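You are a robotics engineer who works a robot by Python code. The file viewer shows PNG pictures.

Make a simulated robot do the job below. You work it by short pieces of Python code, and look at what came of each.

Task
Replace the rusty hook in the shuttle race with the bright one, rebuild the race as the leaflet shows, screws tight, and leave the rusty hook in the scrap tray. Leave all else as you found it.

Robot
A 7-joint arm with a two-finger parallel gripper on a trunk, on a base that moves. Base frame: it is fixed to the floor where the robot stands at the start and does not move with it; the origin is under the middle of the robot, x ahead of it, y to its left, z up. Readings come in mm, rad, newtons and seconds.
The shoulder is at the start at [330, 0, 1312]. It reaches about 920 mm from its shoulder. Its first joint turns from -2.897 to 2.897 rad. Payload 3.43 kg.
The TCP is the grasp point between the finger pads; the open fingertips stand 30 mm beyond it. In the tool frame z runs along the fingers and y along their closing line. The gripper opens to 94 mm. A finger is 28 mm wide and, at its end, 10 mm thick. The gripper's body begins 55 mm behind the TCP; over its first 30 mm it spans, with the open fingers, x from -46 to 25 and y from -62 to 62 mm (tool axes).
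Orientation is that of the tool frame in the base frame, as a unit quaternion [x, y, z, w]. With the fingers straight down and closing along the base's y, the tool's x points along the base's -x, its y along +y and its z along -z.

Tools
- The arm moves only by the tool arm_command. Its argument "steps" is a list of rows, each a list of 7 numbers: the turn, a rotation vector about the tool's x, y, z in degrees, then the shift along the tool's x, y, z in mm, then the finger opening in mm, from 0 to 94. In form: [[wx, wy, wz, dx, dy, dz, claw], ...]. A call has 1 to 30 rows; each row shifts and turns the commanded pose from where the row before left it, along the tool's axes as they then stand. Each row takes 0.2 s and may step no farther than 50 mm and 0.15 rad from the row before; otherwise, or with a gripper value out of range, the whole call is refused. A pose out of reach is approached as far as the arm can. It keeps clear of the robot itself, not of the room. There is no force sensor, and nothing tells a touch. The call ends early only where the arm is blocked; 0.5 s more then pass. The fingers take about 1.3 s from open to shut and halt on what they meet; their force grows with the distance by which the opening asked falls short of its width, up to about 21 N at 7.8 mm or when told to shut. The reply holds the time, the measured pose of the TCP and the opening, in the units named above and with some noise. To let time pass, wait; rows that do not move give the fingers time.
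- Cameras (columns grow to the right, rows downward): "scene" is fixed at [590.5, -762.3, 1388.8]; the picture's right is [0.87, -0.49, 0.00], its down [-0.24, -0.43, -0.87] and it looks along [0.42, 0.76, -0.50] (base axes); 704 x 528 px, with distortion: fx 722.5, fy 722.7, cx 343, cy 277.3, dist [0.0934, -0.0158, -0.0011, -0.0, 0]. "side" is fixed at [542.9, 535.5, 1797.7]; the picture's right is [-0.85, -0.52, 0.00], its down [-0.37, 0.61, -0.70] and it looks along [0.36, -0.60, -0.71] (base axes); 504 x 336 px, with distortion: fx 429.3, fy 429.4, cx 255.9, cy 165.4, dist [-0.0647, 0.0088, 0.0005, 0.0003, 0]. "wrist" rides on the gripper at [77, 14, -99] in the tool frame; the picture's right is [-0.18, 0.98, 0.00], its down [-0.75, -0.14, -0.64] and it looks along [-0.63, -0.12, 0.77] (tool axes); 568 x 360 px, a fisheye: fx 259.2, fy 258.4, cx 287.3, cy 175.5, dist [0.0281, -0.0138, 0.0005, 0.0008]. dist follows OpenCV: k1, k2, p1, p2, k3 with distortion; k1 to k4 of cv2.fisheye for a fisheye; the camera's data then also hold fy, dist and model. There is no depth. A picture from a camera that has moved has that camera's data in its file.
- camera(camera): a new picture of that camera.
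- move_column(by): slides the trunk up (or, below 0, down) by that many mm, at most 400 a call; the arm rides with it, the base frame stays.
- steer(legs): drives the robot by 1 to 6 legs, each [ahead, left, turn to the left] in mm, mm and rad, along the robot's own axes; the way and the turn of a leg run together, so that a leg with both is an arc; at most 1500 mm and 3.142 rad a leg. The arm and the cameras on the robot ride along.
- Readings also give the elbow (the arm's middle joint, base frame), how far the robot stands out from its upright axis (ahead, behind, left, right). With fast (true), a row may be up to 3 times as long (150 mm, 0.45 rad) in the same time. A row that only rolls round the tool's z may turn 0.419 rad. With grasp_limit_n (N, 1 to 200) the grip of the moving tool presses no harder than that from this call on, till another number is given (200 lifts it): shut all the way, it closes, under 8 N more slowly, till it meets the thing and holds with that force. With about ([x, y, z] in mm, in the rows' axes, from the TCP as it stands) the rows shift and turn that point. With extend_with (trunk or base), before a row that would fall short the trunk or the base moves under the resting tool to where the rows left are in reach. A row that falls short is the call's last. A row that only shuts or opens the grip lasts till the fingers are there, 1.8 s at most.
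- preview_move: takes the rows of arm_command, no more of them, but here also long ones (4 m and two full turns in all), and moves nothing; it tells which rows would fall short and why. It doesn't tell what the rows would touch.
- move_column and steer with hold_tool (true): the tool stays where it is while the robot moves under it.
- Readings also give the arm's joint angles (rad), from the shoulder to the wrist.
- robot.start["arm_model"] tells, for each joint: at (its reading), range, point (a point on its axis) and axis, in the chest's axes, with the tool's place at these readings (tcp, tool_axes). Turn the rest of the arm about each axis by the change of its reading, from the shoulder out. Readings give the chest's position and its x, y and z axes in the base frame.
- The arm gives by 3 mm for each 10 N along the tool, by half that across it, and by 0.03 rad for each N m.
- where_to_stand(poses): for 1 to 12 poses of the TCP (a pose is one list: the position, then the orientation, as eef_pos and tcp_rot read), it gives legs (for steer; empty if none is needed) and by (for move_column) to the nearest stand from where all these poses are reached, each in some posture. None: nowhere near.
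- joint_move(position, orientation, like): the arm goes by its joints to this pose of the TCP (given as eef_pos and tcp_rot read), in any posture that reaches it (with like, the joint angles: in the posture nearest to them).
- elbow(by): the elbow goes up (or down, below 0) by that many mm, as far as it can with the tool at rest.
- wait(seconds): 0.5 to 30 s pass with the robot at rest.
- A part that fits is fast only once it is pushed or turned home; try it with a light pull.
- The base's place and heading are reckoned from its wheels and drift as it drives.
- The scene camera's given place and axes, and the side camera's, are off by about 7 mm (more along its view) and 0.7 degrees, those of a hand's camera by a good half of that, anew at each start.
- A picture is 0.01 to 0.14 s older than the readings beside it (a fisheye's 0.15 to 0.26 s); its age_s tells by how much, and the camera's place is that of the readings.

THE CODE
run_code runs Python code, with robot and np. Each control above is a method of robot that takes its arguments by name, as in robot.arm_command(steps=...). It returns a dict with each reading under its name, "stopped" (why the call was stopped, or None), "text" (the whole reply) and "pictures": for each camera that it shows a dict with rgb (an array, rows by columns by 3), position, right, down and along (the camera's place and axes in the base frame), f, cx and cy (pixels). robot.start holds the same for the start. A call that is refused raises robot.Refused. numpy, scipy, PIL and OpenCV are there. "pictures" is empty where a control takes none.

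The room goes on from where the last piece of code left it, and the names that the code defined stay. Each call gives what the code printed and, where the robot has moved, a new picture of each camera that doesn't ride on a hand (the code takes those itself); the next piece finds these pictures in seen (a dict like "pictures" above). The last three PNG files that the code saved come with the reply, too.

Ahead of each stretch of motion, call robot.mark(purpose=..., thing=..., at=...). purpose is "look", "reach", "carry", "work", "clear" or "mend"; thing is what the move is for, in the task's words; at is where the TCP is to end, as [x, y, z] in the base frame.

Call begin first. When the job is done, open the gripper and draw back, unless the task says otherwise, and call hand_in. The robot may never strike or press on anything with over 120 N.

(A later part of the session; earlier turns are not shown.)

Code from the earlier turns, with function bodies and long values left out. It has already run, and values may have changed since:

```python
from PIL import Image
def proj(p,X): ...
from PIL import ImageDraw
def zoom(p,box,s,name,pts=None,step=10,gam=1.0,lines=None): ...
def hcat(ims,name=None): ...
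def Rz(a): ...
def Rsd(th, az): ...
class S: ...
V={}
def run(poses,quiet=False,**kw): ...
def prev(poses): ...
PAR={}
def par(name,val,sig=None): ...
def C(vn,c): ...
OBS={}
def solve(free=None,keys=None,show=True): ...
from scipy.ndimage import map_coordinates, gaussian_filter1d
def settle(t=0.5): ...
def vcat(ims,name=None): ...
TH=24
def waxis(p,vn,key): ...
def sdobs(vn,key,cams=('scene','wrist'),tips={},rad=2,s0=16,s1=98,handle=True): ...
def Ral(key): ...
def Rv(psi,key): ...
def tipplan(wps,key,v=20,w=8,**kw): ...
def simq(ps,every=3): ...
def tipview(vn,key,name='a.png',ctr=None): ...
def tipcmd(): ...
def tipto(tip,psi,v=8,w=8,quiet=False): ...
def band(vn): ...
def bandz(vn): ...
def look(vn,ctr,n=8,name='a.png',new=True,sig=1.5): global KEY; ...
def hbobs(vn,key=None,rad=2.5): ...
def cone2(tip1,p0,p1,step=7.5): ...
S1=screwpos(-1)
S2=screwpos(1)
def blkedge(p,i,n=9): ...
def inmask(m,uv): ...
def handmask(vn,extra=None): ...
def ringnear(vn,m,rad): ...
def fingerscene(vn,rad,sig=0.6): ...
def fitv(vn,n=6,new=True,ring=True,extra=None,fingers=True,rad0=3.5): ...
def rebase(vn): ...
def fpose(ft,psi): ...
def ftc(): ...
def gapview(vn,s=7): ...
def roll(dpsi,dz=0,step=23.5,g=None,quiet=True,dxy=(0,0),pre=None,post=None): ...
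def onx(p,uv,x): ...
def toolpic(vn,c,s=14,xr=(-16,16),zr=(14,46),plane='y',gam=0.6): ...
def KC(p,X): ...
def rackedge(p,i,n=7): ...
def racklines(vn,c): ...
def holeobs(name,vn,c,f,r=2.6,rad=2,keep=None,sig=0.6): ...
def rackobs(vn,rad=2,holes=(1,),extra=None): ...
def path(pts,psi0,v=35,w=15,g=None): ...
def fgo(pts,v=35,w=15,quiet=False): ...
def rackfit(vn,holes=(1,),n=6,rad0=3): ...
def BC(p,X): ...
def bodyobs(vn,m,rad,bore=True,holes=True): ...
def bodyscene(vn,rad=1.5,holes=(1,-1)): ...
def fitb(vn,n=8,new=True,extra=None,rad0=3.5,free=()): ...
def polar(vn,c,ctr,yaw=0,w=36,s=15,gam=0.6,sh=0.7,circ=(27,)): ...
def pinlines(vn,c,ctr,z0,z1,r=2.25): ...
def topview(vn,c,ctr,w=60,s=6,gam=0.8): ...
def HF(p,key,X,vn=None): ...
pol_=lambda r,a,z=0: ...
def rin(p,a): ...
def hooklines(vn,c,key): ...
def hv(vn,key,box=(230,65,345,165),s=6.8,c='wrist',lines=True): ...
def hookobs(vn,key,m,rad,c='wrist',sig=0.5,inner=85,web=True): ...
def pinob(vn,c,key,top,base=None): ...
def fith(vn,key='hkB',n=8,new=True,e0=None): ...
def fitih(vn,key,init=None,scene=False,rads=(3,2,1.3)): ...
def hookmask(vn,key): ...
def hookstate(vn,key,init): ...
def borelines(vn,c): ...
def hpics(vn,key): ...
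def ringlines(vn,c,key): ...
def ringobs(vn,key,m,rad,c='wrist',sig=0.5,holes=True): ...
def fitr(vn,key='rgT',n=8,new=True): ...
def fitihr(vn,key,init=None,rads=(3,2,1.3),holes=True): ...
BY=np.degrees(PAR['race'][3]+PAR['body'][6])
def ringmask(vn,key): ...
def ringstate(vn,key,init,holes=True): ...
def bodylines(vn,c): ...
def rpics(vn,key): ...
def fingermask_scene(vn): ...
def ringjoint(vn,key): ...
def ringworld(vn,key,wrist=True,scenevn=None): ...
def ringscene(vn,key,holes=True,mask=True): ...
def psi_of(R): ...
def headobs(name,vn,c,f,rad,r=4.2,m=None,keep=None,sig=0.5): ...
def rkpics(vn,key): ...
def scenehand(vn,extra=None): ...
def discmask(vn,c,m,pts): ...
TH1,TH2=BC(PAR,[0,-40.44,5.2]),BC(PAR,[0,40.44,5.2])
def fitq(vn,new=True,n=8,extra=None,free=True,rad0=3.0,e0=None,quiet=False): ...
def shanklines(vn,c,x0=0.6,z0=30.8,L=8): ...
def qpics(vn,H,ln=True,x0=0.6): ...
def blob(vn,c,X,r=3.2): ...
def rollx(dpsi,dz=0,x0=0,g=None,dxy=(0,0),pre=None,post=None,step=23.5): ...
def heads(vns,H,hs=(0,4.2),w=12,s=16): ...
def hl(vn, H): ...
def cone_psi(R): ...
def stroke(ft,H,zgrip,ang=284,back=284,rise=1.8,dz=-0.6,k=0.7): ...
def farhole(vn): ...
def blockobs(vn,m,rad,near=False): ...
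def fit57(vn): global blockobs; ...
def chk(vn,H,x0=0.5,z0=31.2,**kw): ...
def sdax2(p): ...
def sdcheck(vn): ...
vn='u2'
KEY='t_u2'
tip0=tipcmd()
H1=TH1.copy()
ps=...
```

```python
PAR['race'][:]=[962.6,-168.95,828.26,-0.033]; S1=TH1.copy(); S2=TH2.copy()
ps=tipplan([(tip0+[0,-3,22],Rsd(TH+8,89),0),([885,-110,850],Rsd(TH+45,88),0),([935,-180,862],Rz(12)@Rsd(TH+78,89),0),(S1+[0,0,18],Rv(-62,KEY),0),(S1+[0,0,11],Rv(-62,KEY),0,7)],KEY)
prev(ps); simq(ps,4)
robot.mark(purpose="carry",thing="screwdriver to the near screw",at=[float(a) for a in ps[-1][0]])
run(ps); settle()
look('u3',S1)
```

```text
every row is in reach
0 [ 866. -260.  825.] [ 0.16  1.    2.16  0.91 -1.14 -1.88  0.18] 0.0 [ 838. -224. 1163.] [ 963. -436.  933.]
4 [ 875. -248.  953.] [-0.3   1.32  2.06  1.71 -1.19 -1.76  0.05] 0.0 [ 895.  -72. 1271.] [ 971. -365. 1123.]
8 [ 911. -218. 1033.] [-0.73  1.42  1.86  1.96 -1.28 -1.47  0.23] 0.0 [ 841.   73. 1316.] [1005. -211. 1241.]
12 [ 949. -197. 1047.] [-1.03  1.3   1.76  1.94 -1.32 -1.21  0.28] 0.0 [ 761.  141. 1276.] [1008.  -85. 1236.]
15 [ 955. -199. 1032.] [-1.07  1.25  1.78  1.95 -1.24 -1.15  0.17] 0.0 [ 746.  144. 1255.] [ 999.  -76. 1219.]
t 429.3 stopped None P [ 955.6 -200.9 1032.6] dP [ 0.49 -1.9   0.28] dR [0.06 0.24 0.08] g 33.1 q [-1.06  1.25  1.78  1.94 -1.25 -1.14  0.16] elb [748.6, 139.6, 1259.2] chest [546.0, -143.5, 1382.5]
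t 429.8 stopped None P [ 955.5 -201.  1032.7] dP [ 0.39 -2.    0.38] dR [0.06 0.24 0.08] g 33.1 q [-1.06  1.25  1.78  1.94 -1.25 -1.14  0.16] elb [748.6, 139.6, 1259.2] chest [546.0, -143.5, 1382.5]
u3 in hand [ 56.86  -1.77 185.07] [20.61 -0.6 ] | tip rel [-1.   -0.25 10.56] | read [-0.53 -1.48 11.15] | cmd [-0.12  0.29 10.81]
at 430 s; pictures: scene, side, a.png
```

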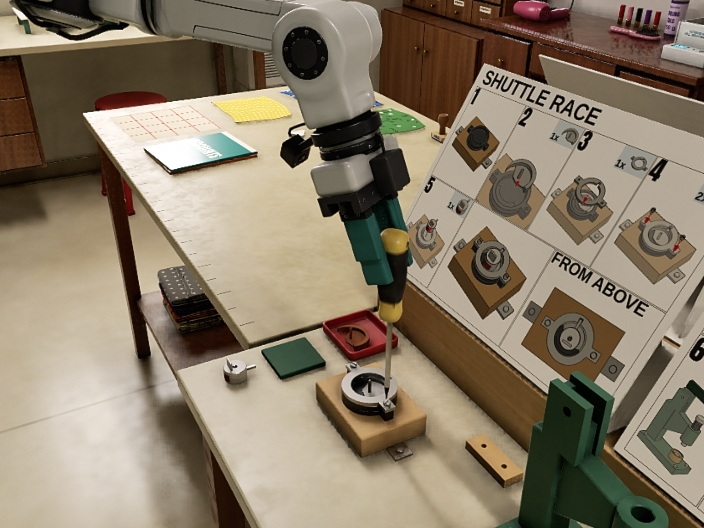

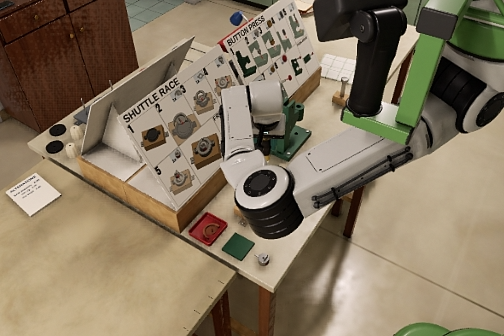

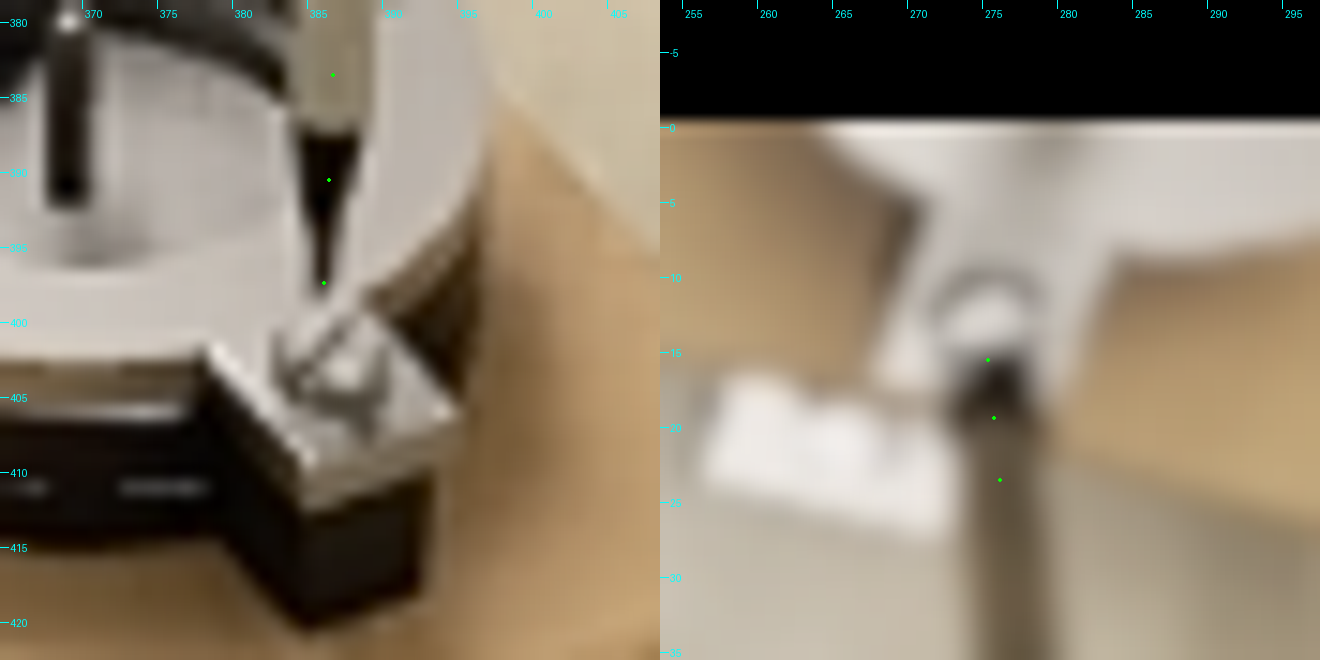

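```python
robot.mark(purpose="work",thing="near screw",at=[float(a) for a in S.Pc+[1,0,-9]])
tipto(tipcmd()+[1.0,0.2,-5.0],-62,v=4); settle()
look('u4',S1); print(bandz('u3'),bandz('u4'))
a=Image.open('a.png'); vcat([a,hcat([polar('u4','scene',S1+[0,0,4.3],w=10,s=30,circ=(4.25,),gam=0.8),polar('u3','scene',S1+[0,0,4.3],w=10,s=30,circ=(4.25,),gam=0.8)])],'a.png')
```

```text
t 430.6 stopped None P [ 957.6 -200.1 1026.2] dP [ 1.51 -1.32 -1.12] dR [0.13 0.34 0.07] g 33.1 q [-1.06  1.25  1.79  1.93 -1.24 -1.14  0.17] elb [749.1, 141.6, 1253.4] chest [546.0, -143.5, 1382.6]
t 431.1 stopped None P [ 957.8 -199.8 1026.2] dP [ 1.71 -1.02 -1.12] dR [0.09 0.5  0.04] g 33.1 q [-1.06  1.25  1.79  1.93 -1.24 -1.14  0.17] elb [748.5, 142.6, 1255.0] chest [546.0, -143.5, 1382.5]
u4 in hand [ 56.95  -1.7  184.83] [20.59 -0.56] | tip rel [-0.2   1.1   4.74] | read [ 0.9  -0.04  4.82] | cmd [0.86 0.67 6.  ]
10.504948268004796 4.692269758508701
at 431 s; pictures: scene, side, a.png
```

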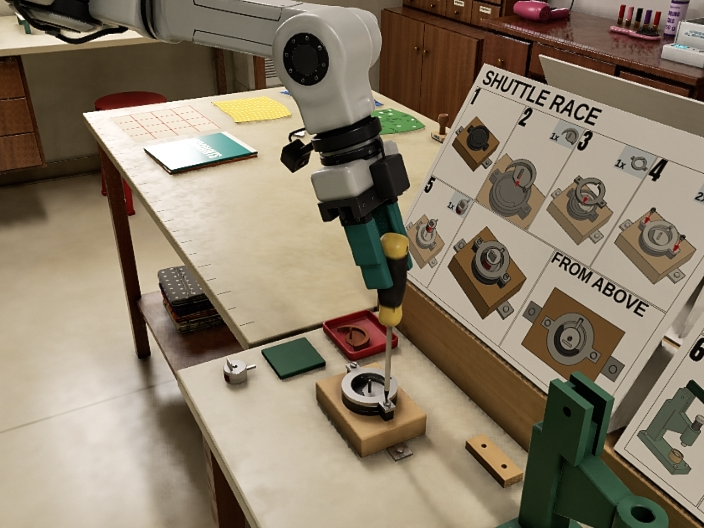

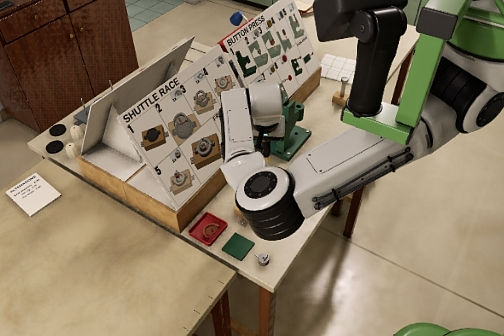

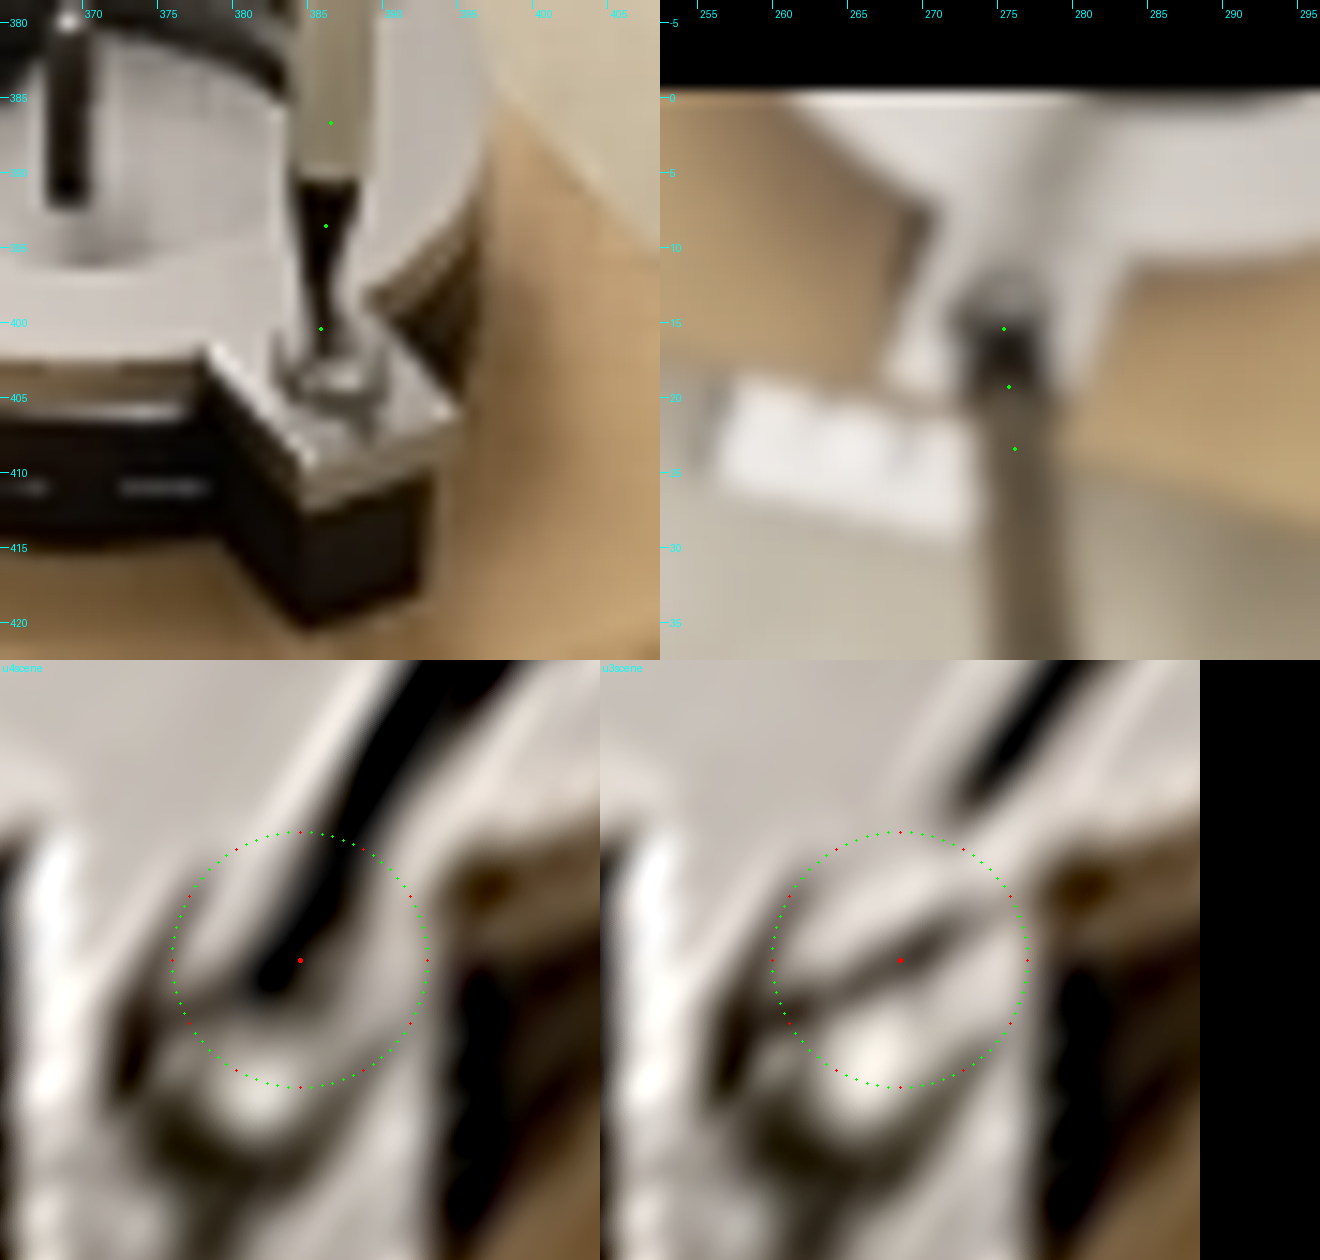

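```python
tipto(tipcmd()+[0.3,-1.1,0],-62,v=4); settle()
look('u5',S1); print(bandz('u5'))
a=Image.open('a.png'); vcat([a,hcat([polar('u5','scene',S1+[0,0,4.3],w=10,s=30,circ=(4.25,),gam=0.8),polar('u5','wrist',S1+[0,0,4.3],w=10,s=30,circ=(4.25,),gam=0.8)])],'a.png')
```

```text
t 431.6 stopped None P [ 957.4 -200.6 1026.5] dP [ 0.86 -0.71 -0.83] dR [0.13 0.3  0.08] g 33.1 q [-1.06  1.25  1.79  1.93 -1.24 -1.14  0.16] elb [750.5, 142.3, 1255.1] chest [546.0, -143.5, 1382.5]
t 432.1 stopped None P [ 957.4 -200.6 1026.6] dP [ 0.86 -0.71 -0.73] dR [0.13 0.3  0.08] g 33.1 q [-1.06  1.25  1.79  1.93 -1.24 -1.14  0.16] elb [750.5, 142.3, 1255.1] chest [546.0, -143.5, 1382.5]
u5 in hand [ 56.91  -1.65 184.65] [20.53 -0.54] | tip rel [-0.22  0.36  5.2 ] | read [ 1.06 -0.66  5.41] | cmd [ 1.2  -0.38  6.19]
5.252892320969181
at 432 s; pictures: scene, side, a.png
```

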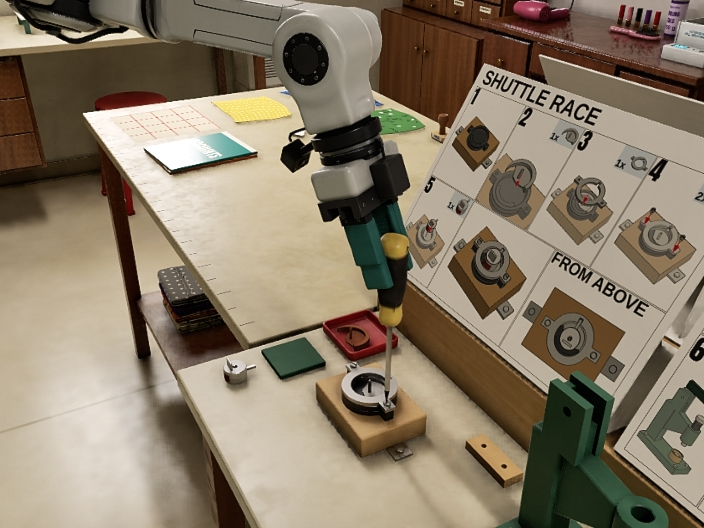

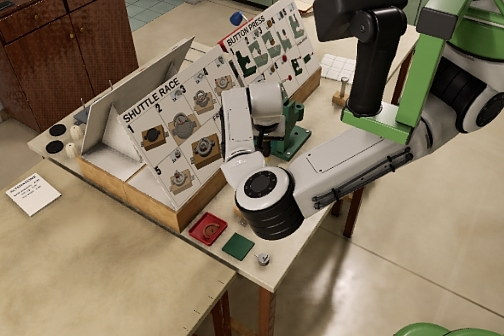

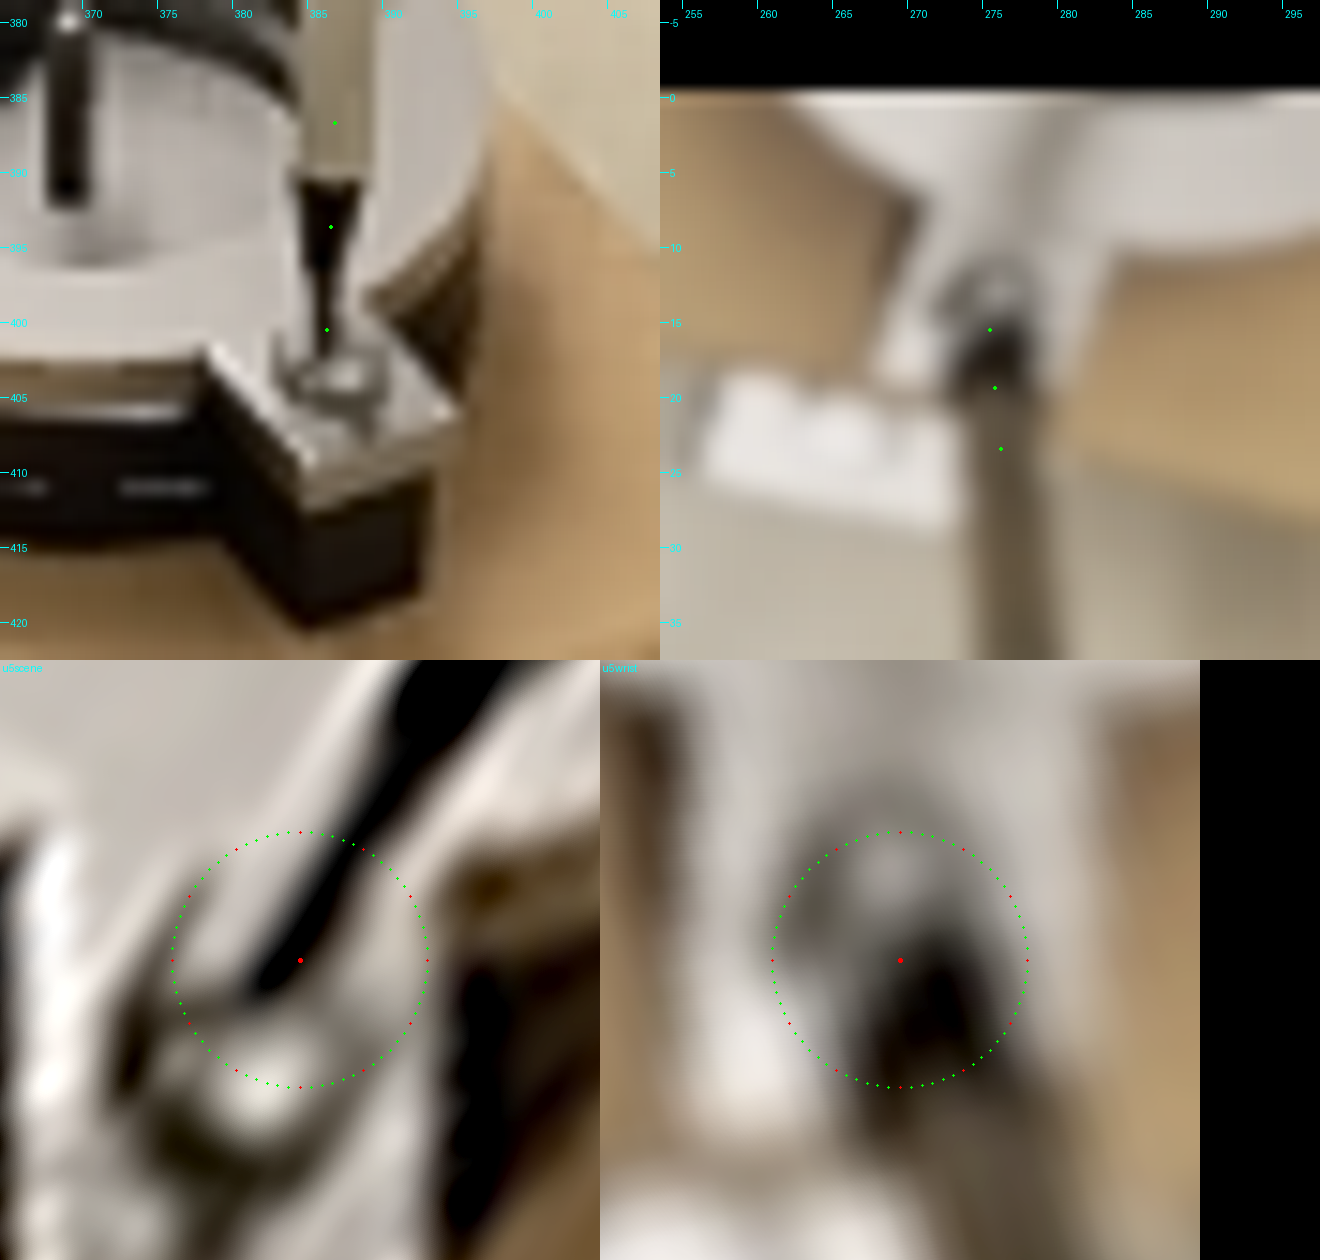

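```python
tipto(tipcmd()+[0.15,-0.6,-4.5],-63,v=2); settle()
look('u6',S1); print(bandz('u6'))
a=Image.open('a.png'); vcat([a,hcat([polar('u6','scene',S1+[0,0,4.3],w=10,s=30,circ=(4.25,),gam=0.8),polar('u6','wrist',S1+[0,0,4.3],w=10,s=30,circ=(4.25,),gam=0.8)])],'a.png')
```

```text
t 433.2 stopped None P [ 957.2 -201.3 1026. ] dP [ 0.18 -0.79  3.16] dR [-0.    0.11  0.42] g 33.1 q [-1.06  1.25  1.79  1.92 -1.25 -1.14  0.18] elb [746.9, 141.8, 1255.2] chest [545.5, -143.4, 1382.8]
t 433.7 stopped None P [ 957.3 -201.3 1025.9] dP [ 0.28 -0.79  3.06] dR [-0.    0.11  0.42] g 33.1 q [-1.06  1.25  1.79  1.92 -1.25 -1.14  0.18] elb [746.9, 141.8, 1255.2] chest [545.6, -143.4, 1382.7]
u6 in hand [ 57.33  -1.59 184.51] [20.68 -0.54] | tip rel [ 0.11 -0.22  4.54] | read [ 1.16 -1.33  4.73] | cmd [ 1.19 -0.56  1.67]
5.138642095165778
at 434 s; pictures: scene, side, a.png
```

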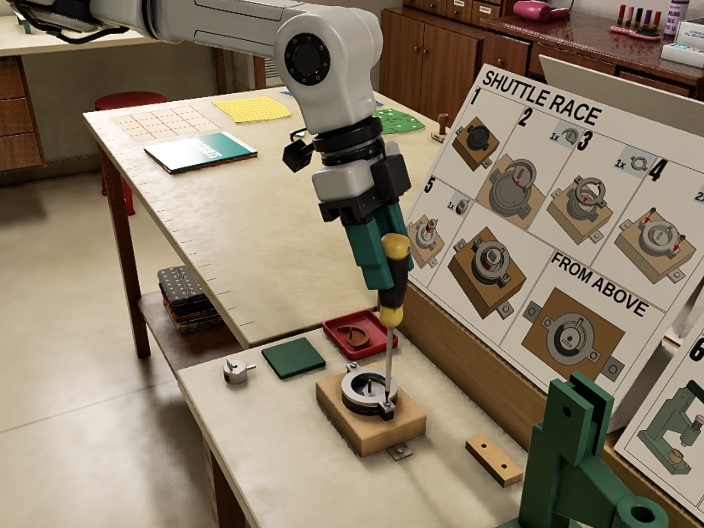

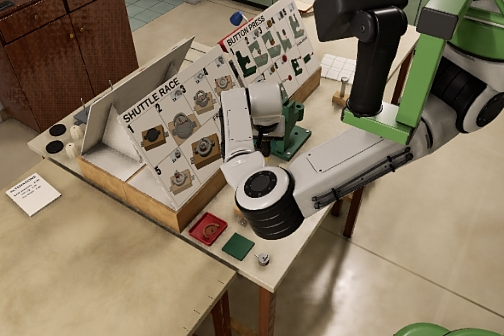

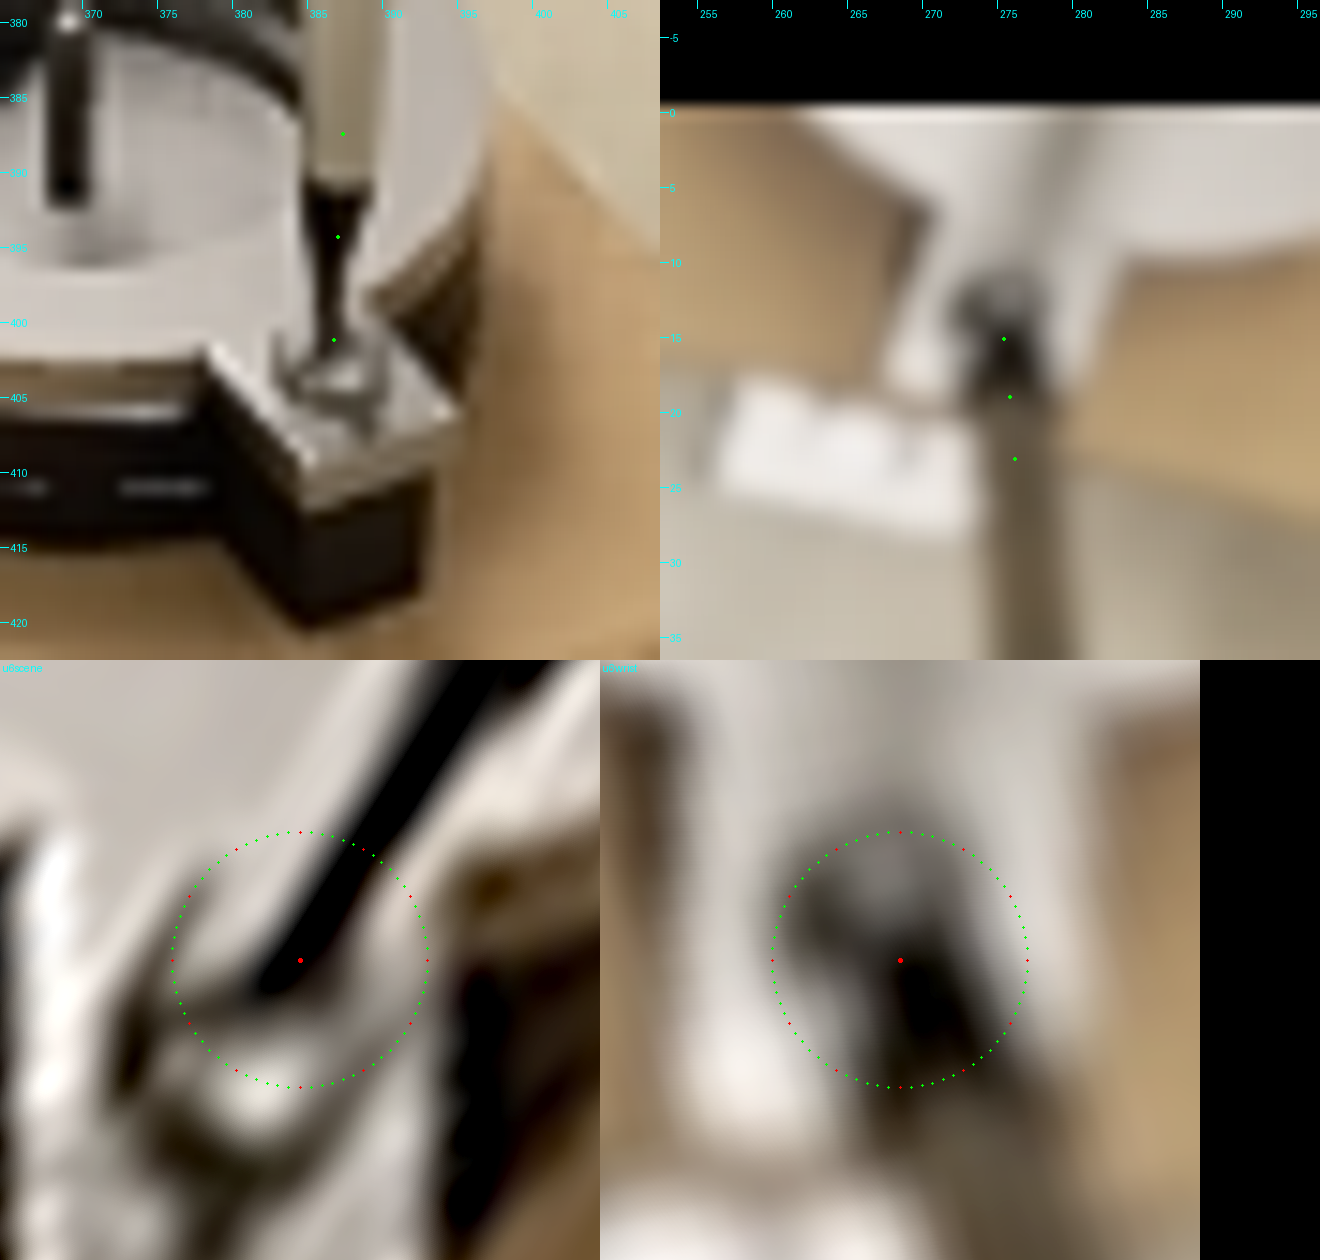

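```python
ims=[]
for vn,key in (('d1','t9'),('d5','t_d5'),('d6','t_d6'),('d7','t_d7'),('u3','t_u3'),('u6','t_u6')):
    t,d=waxis(PAR,vn,key); u=proj(C(vn,'scene'),t)[0].round().astype(int)
    im=zoom(V[vn]['scene'],(u[0]-8,u[1]-18,u[0]+8,u[1]+8),16,None,gam=0.8,step=0); R=V[vn]['Rc']@Ral(key)
    ImageDraw.Draw(im).text((2,2),f"{vn} psi {np.degrees(np.arctan2(-R[1,0],-R[0,0])):.0f} z {(t-S1)[2]:.1f}",fill=(0,255,255)); ims.append(im)
    print(vn,(t-S1).round(2),bandz(vn) if vn[0]=='u' else '')
a=hcat(ims); 
b=hcat([polar('n10','wrist',S1+[0,0,4.4],w=8,s=30,circ=(4.25,),gam=0.8),polar('n22','wrist',S1+[0,0,4.4],w=8,s=30,circ=(4.25,),gam=1),polar('u3','scene',S1+[0,0,4.4],w=8,s=30,circ=(4.25,),gam=1)])
vcat([a,b],'a.png')
```

```text
d1 [-0.17  0.57 19.24] 
d5 [1.26 0.29 3.58] 
d6 [0.3  0.91 3.14] 
d7 [-0.58 -0.25  3.96] 
u3 [-1.   -0.25 10.56] 10.323968188346043
u6 [ 0.11 -0.22  4.54] 5.138642095165778
at 434 s; pictures: a.png
```

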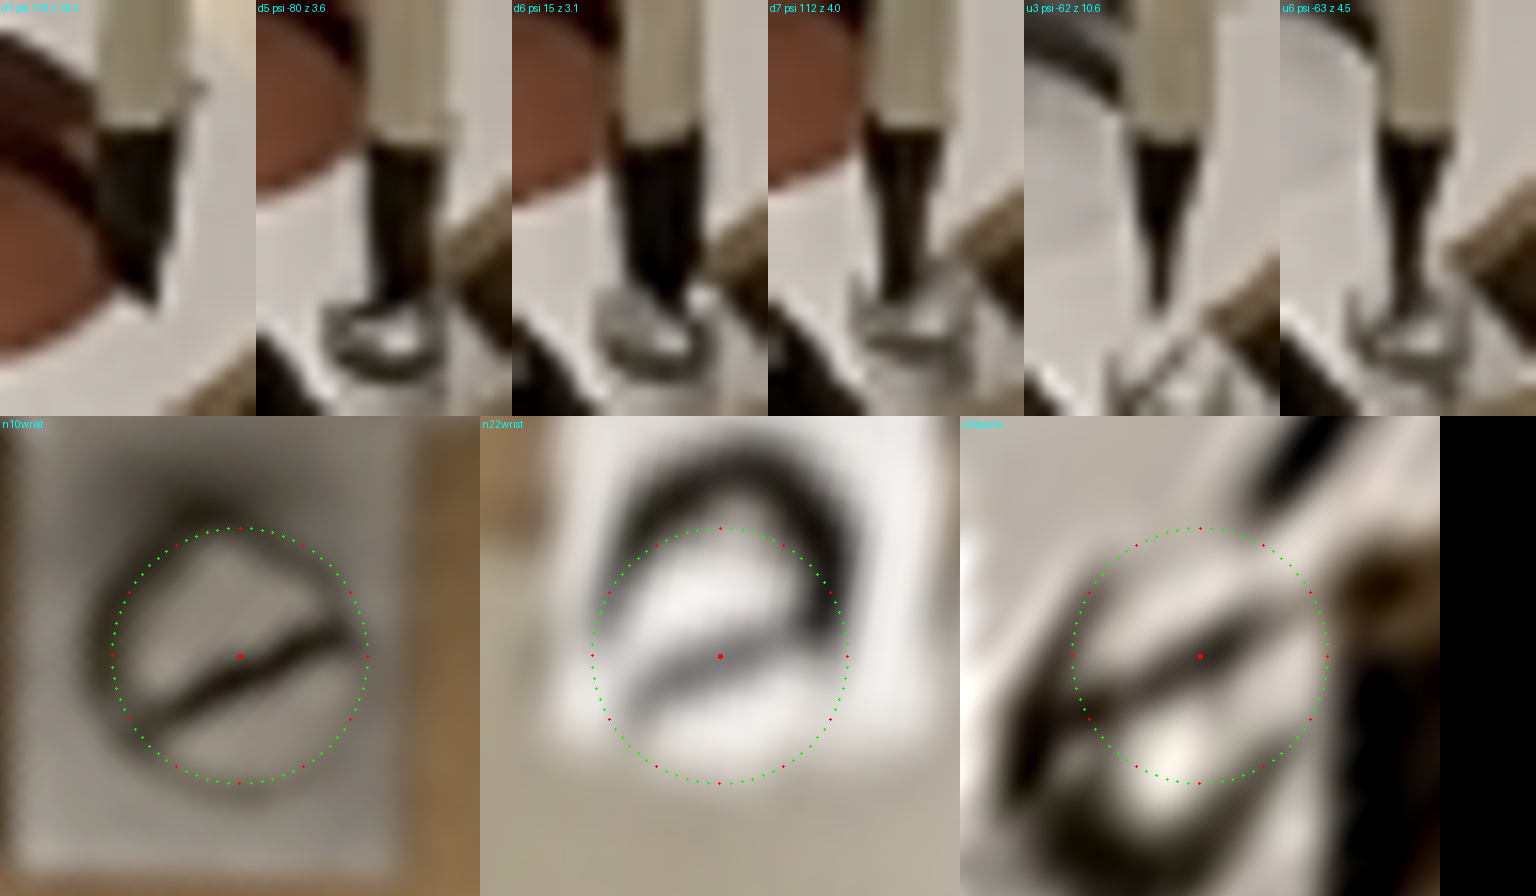

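```python
tp=tipcmd()
run(cone2(tp+[0,0.1,-0.8],-63,-80,step=3)); settle()
look('u7',S1); print(bandz('u7'))
a=Image.open('a.png'); vcat([a,hcat([polar('u7','scene',S1+[0,0,4.3],w=10,s=30,circ=(4.25,),gam=0.8),polar('u7','wrist',S1+[0,0,4.3],w=10,s=30,circ=(4.25,),gam=0.8)])],'a.png')
```

```text
t 435.2 stopped None P [ 961.3 -200.7 1027. ] dP [ 1.31 -1.88  4.99] dR [0.17 0.16 0.37] g 33.1 q [-1.03  1.27  1.8   1.84 -1.41 -1.13  0.57] elb [758.9, 138.5, 1266.6] chest [544.7, -144.6, 1380.1]
t 435.7 stopped None P [ 961.3 -200.6 1027. ] dP [ 1.31 -1.78  4.99] dR [0.09 0.07 0.38] g 33.1 q [-1.03  1.27  1.8   1.84 -1.41 -1.12  0.57] elb [758.9, 138.5, 1266.6] chest [544.7, -144.5, 1380.1]
u7 in hand [ 57.73  -1.61 184.26] [20.8  -0.69] | tip rel [0.5  0.35 5.72] | read [ 2.23 -1.45  5.93] | cmd [ 1.09 -0.01  0.96]
4.619118376997108
at 436 s; pictures: scene, side, a.png
```

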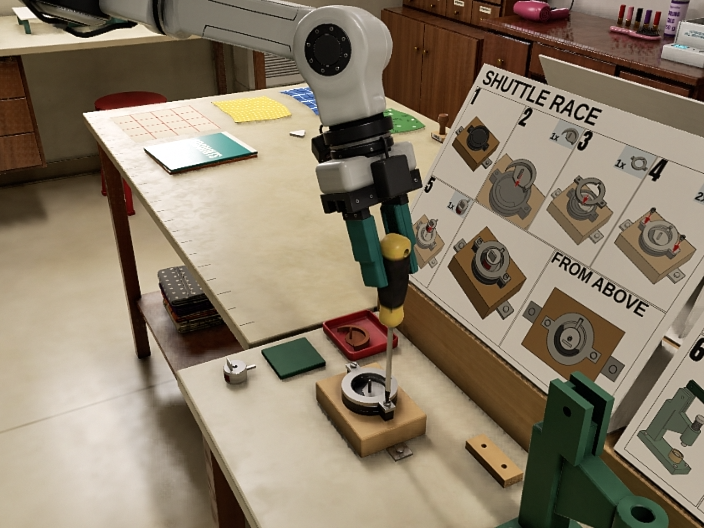

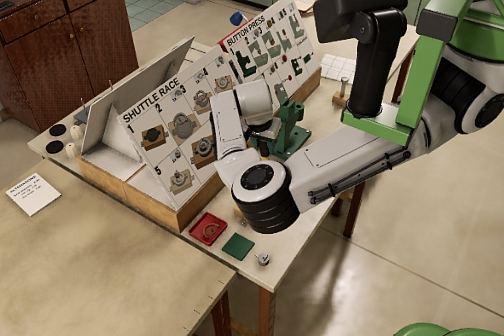

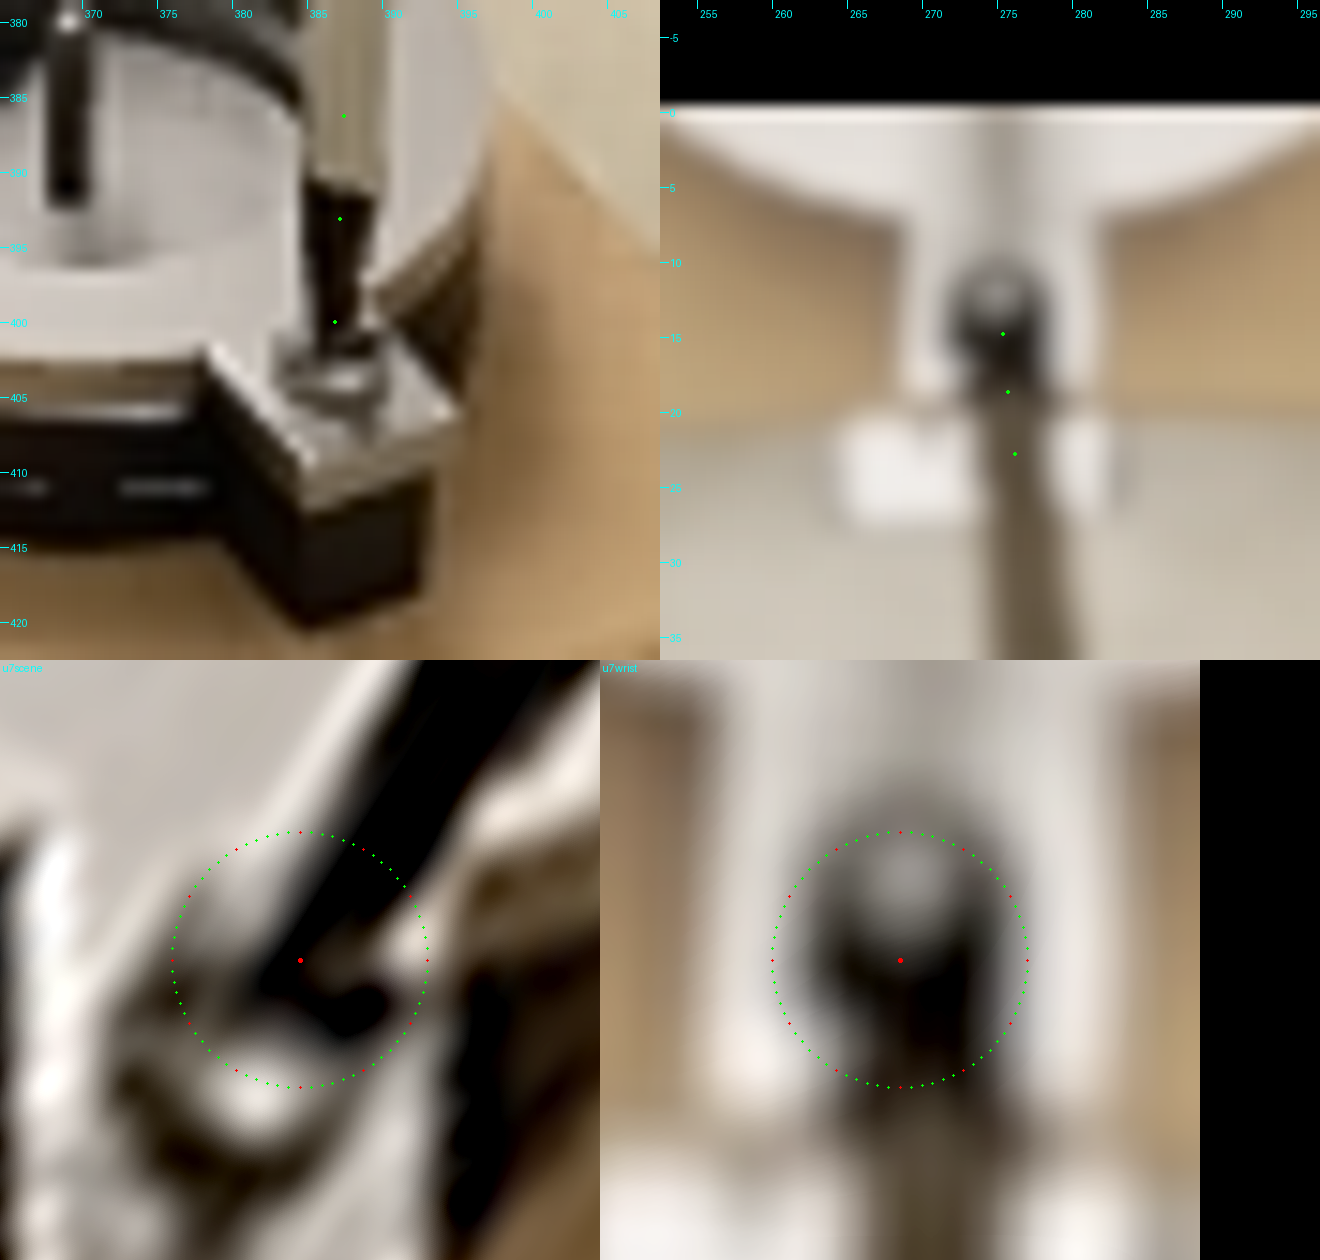

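```python
ims=[]; K0=KEY
for vn,key in (('d2','t9'),('d3','t9'),('d4','t9'),('d5','t_d5'),('d6','t_d6'),('d7','t_d7'),('u4','t_u4'),('u6','t_u6'),('u7','t_u7')):
    KEY=key; im=zoom(V[vn]['scene'],(380,384,394,410),13,None,gam=0.8,step=0); R=V[vn]['Rc']@Ral(key)
    ImageDraw.Draw(im).text((2,2),f"{vn} psi {np.degrees(np.arctan2(-R[1,0],-R[0,0])):.0f}",fill=(0,255,255)); ims.append(im)
    print(vn,round(band(vn),2),round(bandz(vn),2),(waxis(PAR,vn,key)[0]-S1).round(2),V[vn]['P']-V[vn]['Pc'])
KEY=K0; hcat(ims,'a.png')
```

```text
d2 391.67 4.66 [-0.52 -0.81  4.76] [ 0.29 -0.49  0.22]
d3 392.48 3.05 [-0.12 -0.52  3.25] [ 1.89 -1.09  3.32]
d4 392.55 2.45 [ 0.46 -0.12  3.5 ] [ 1.05 -0.68  2.82]
d5 391.53 3.33 [1.26 0.29 3.58] [-0.35  0.5   3.52]
d6 391.42 3.54 [0.3  0.91 3.14] [-0.95  0.86  1.7 ]
d7 391.53 4.41 [-0.58 -0.25  3.96] [-0.4   0.83  4.71]
u4 390.59 4.69 [-0.2   1.1   4.74] [ 1.71 -1.02 -1.12]
u6 390.86 5.14 [ 0.11 -0.22  4.54] [ 0.28 -0.79  3.06]
u7 390.87 4.62 [0.5  0.35 5.72] [ 1.31 -1.78  4.99]
at 436 s; pictures: a.png
```

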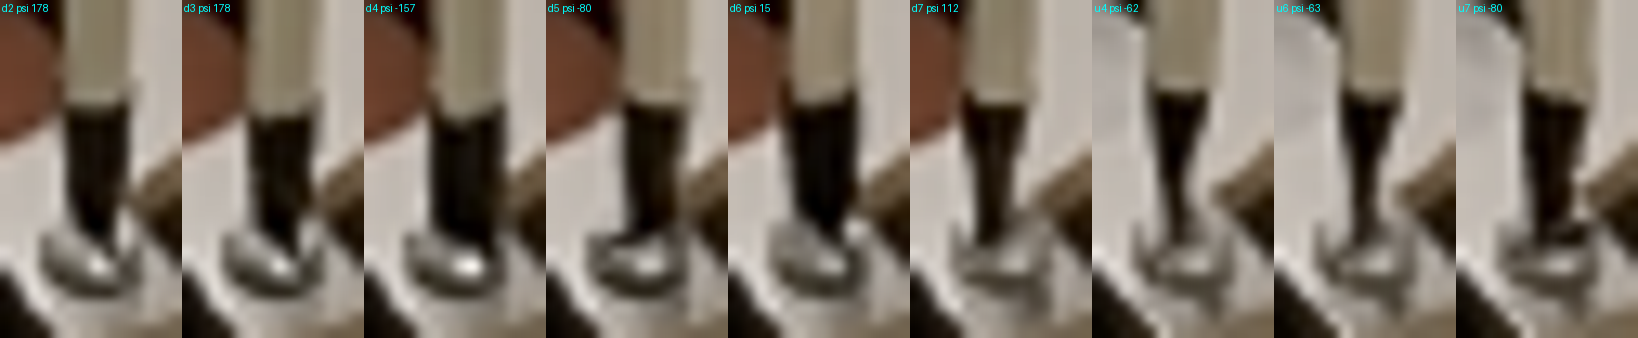

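```python
def bladew(vn,key,ss=(3.5,5,6.5,8,9.5,11)):
    cm=C(vn,'scene'); t,d=waxis(PAR,vn,key); img=(V[vn]['scene']['rgb'].astype(float).mean(2)/255); out=[]
    vb=None
    for s in ss:
        u,v=proj(cm,t+s*d)[0]; us=np.arange(u-4.5,u+4.5,0.05); pr=map_coordinates(img,[np.full_like(us,v),us],order=1)
        i0=np.argmin(pr[50:130])+50; lo=pr[i0]; L=pr[:i0]; Rr=pr[i0:]
        hl=(lo+min(L.max(),0.75))/2; hr=(lo+min(Rr.max(),0.75))/2
        try: out.append((us[i0+np.argmax(Rr>hr)]-us[i0-np.argmax(L[::-1]>hl)])*np.linalg.norm(t-cm['position'])/722.5)
        except: out.append(np.nan)
    R=V[vn]['R']@Ral(key); psi=np.degrees(np.arctan2(-R[1,0],-R[0,0])); va=np.degrees(np.arctan2(*(t-cm['position'])[1::-1]))
    return (psi+90-va+90)%180-90,np.array(out)
for vn,key in (('d1','t9'),('d2','t9'),('d3','t9'),('d4','t9'),('d5','t_d5'),('d6','t_d6'),('d7','t_d7'),('d8','t_d8'),('d9','t_d9'),('d10','t_d10'),('u3','t_u3'),('u4','t_u4'),('u5','t_u5'),('u6','t_u6'),('u7','t_u7')):
    a,w=bladew(vn,key); print(vn,round(a,1),w)
hcat([zoom(V[k]['wrist'],(250,150,330,210),7,None,gam=0.6) for k in ('d1','u3','u7')],'a.png')
```

```text
d1 31.6 [4.76 5.69 6.85 4.64 4.12 5.05]
d2 31.6 [4.39 5.22 5.68 5.68 5.86 5.92]
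d3 31.8 [4.52 5.52 5.58 5.58 5.75 6.05]
d4 56.6 [6.22 6.58 6.75 6.81 6.93 6.93]
d5 -46.4 [4.52 4.58 4.76 5.41 5.76 5.82]
d6 48.5 [5.64 5.94 6.11 6.29 6.76 6.93]
d7 -34.6 [3.17 3.4  3.64 3.99 4.87 5.46]
d8 28.4 [4.18 6.43 7.99 3.93 4.12 4.43]
d9 60.0 [6.39 5.51 6.33 6.58 7.58 7.95]
d10 30.0 [3.75 4.5  5.   7.69 4.81 4.94]
u3 -28.4 [2.04 2.63 3.09 3.44 4.14 4.61]
u4 -28.4 [2.47 2.76 3.11 3.64 4.23 5.16]
u5 -28.3 [2.29 2.76 3.34 3.58 4.28 4.63]
u6 -29.0 [2.35 2.46 2.7  3.23 4.16 4.57]
u7 -46.0 [4.22 4.52 5.28 5.51 5.75 5.98]
at 436 s; pictures: a.png
```

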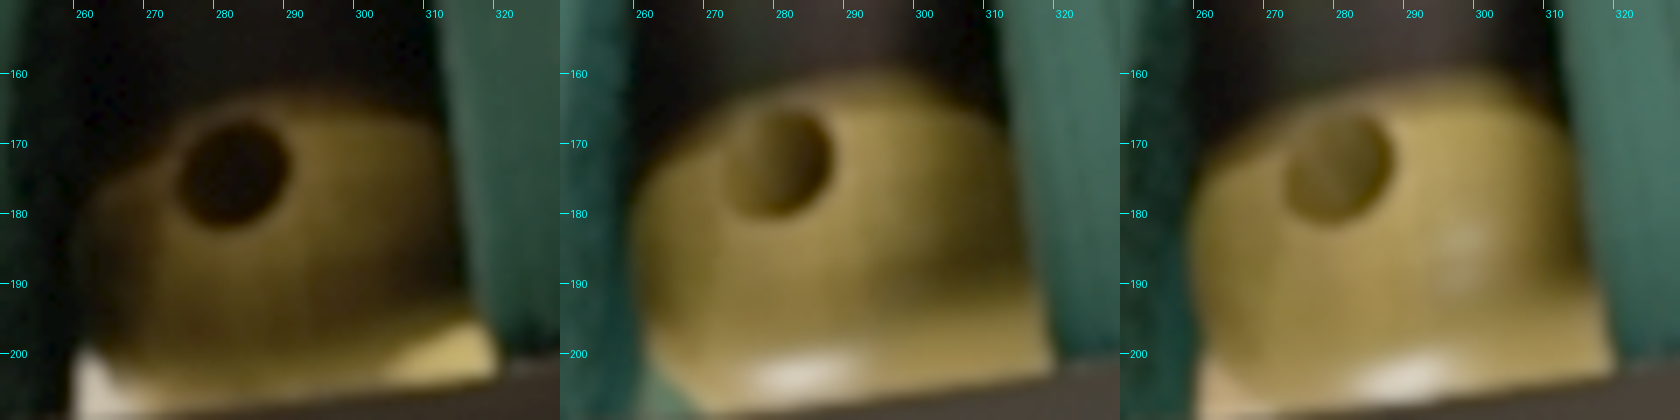

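```python
robot.mark(purpose="mend",thing="near screw",at=[float(a) for a in S.Pc+[0,0,9]])
tipto(tipcmd()+[0,-0.3,9.5],-80,v=5); settle()
look('u8',S1); print(bandz('u8'))
a=Image.open('a.png'); vcat([a,hcat([polar('u8','scene',S1+[0,0,4.3],w=10,s=30,circ=(4.25,),gam=0.8),polar('u3','scene',S1+[0,0,4.3],w=10,s=30,circ=(4.25,),gam=0.8)])],'a.png'); print(bladew('u8',KEY))
```

```text
t 436.8 stopped None P [ 959.5 -199.2 1030.7] dP [ 0.08 -0.38 -0.78] dR [0.18 0.24 0.35] g 33.1 q [-1.03  1.28  1.8   1.85 -1.41 -1.13  0.57] elb [759.3, 140.5, 1265.0] chest [545.1, -144.6, 1379.9]
t 437.3 stopped None P [ 959.5 -199.2 1030.6] dP [ 0.08 -0.38 -0.88] dR [0.18 0.24 0.35] g 33.1 q [-1.03  1.28  1.8   1.85 -1.41 -1.13  0.57] elb [758.5, 140.0, 1267.3] chest [545.1, -144.6, 1380.0]
u8 in hand [ 57.75  -1.6  184.17] [20.79 -0.71] | tip rel [0.88 0.35 9.43] | read [ 0.43 -0.    9.61] | cmd [ 1.09 -0.26 10.54]
8.3302163666242
(np.float64(-45.995041594305725), array([4.21, 4.74, 5.03, 5.32, 5.85, 6.08]))
at 437 s; pictures: scene, side, a.png
```

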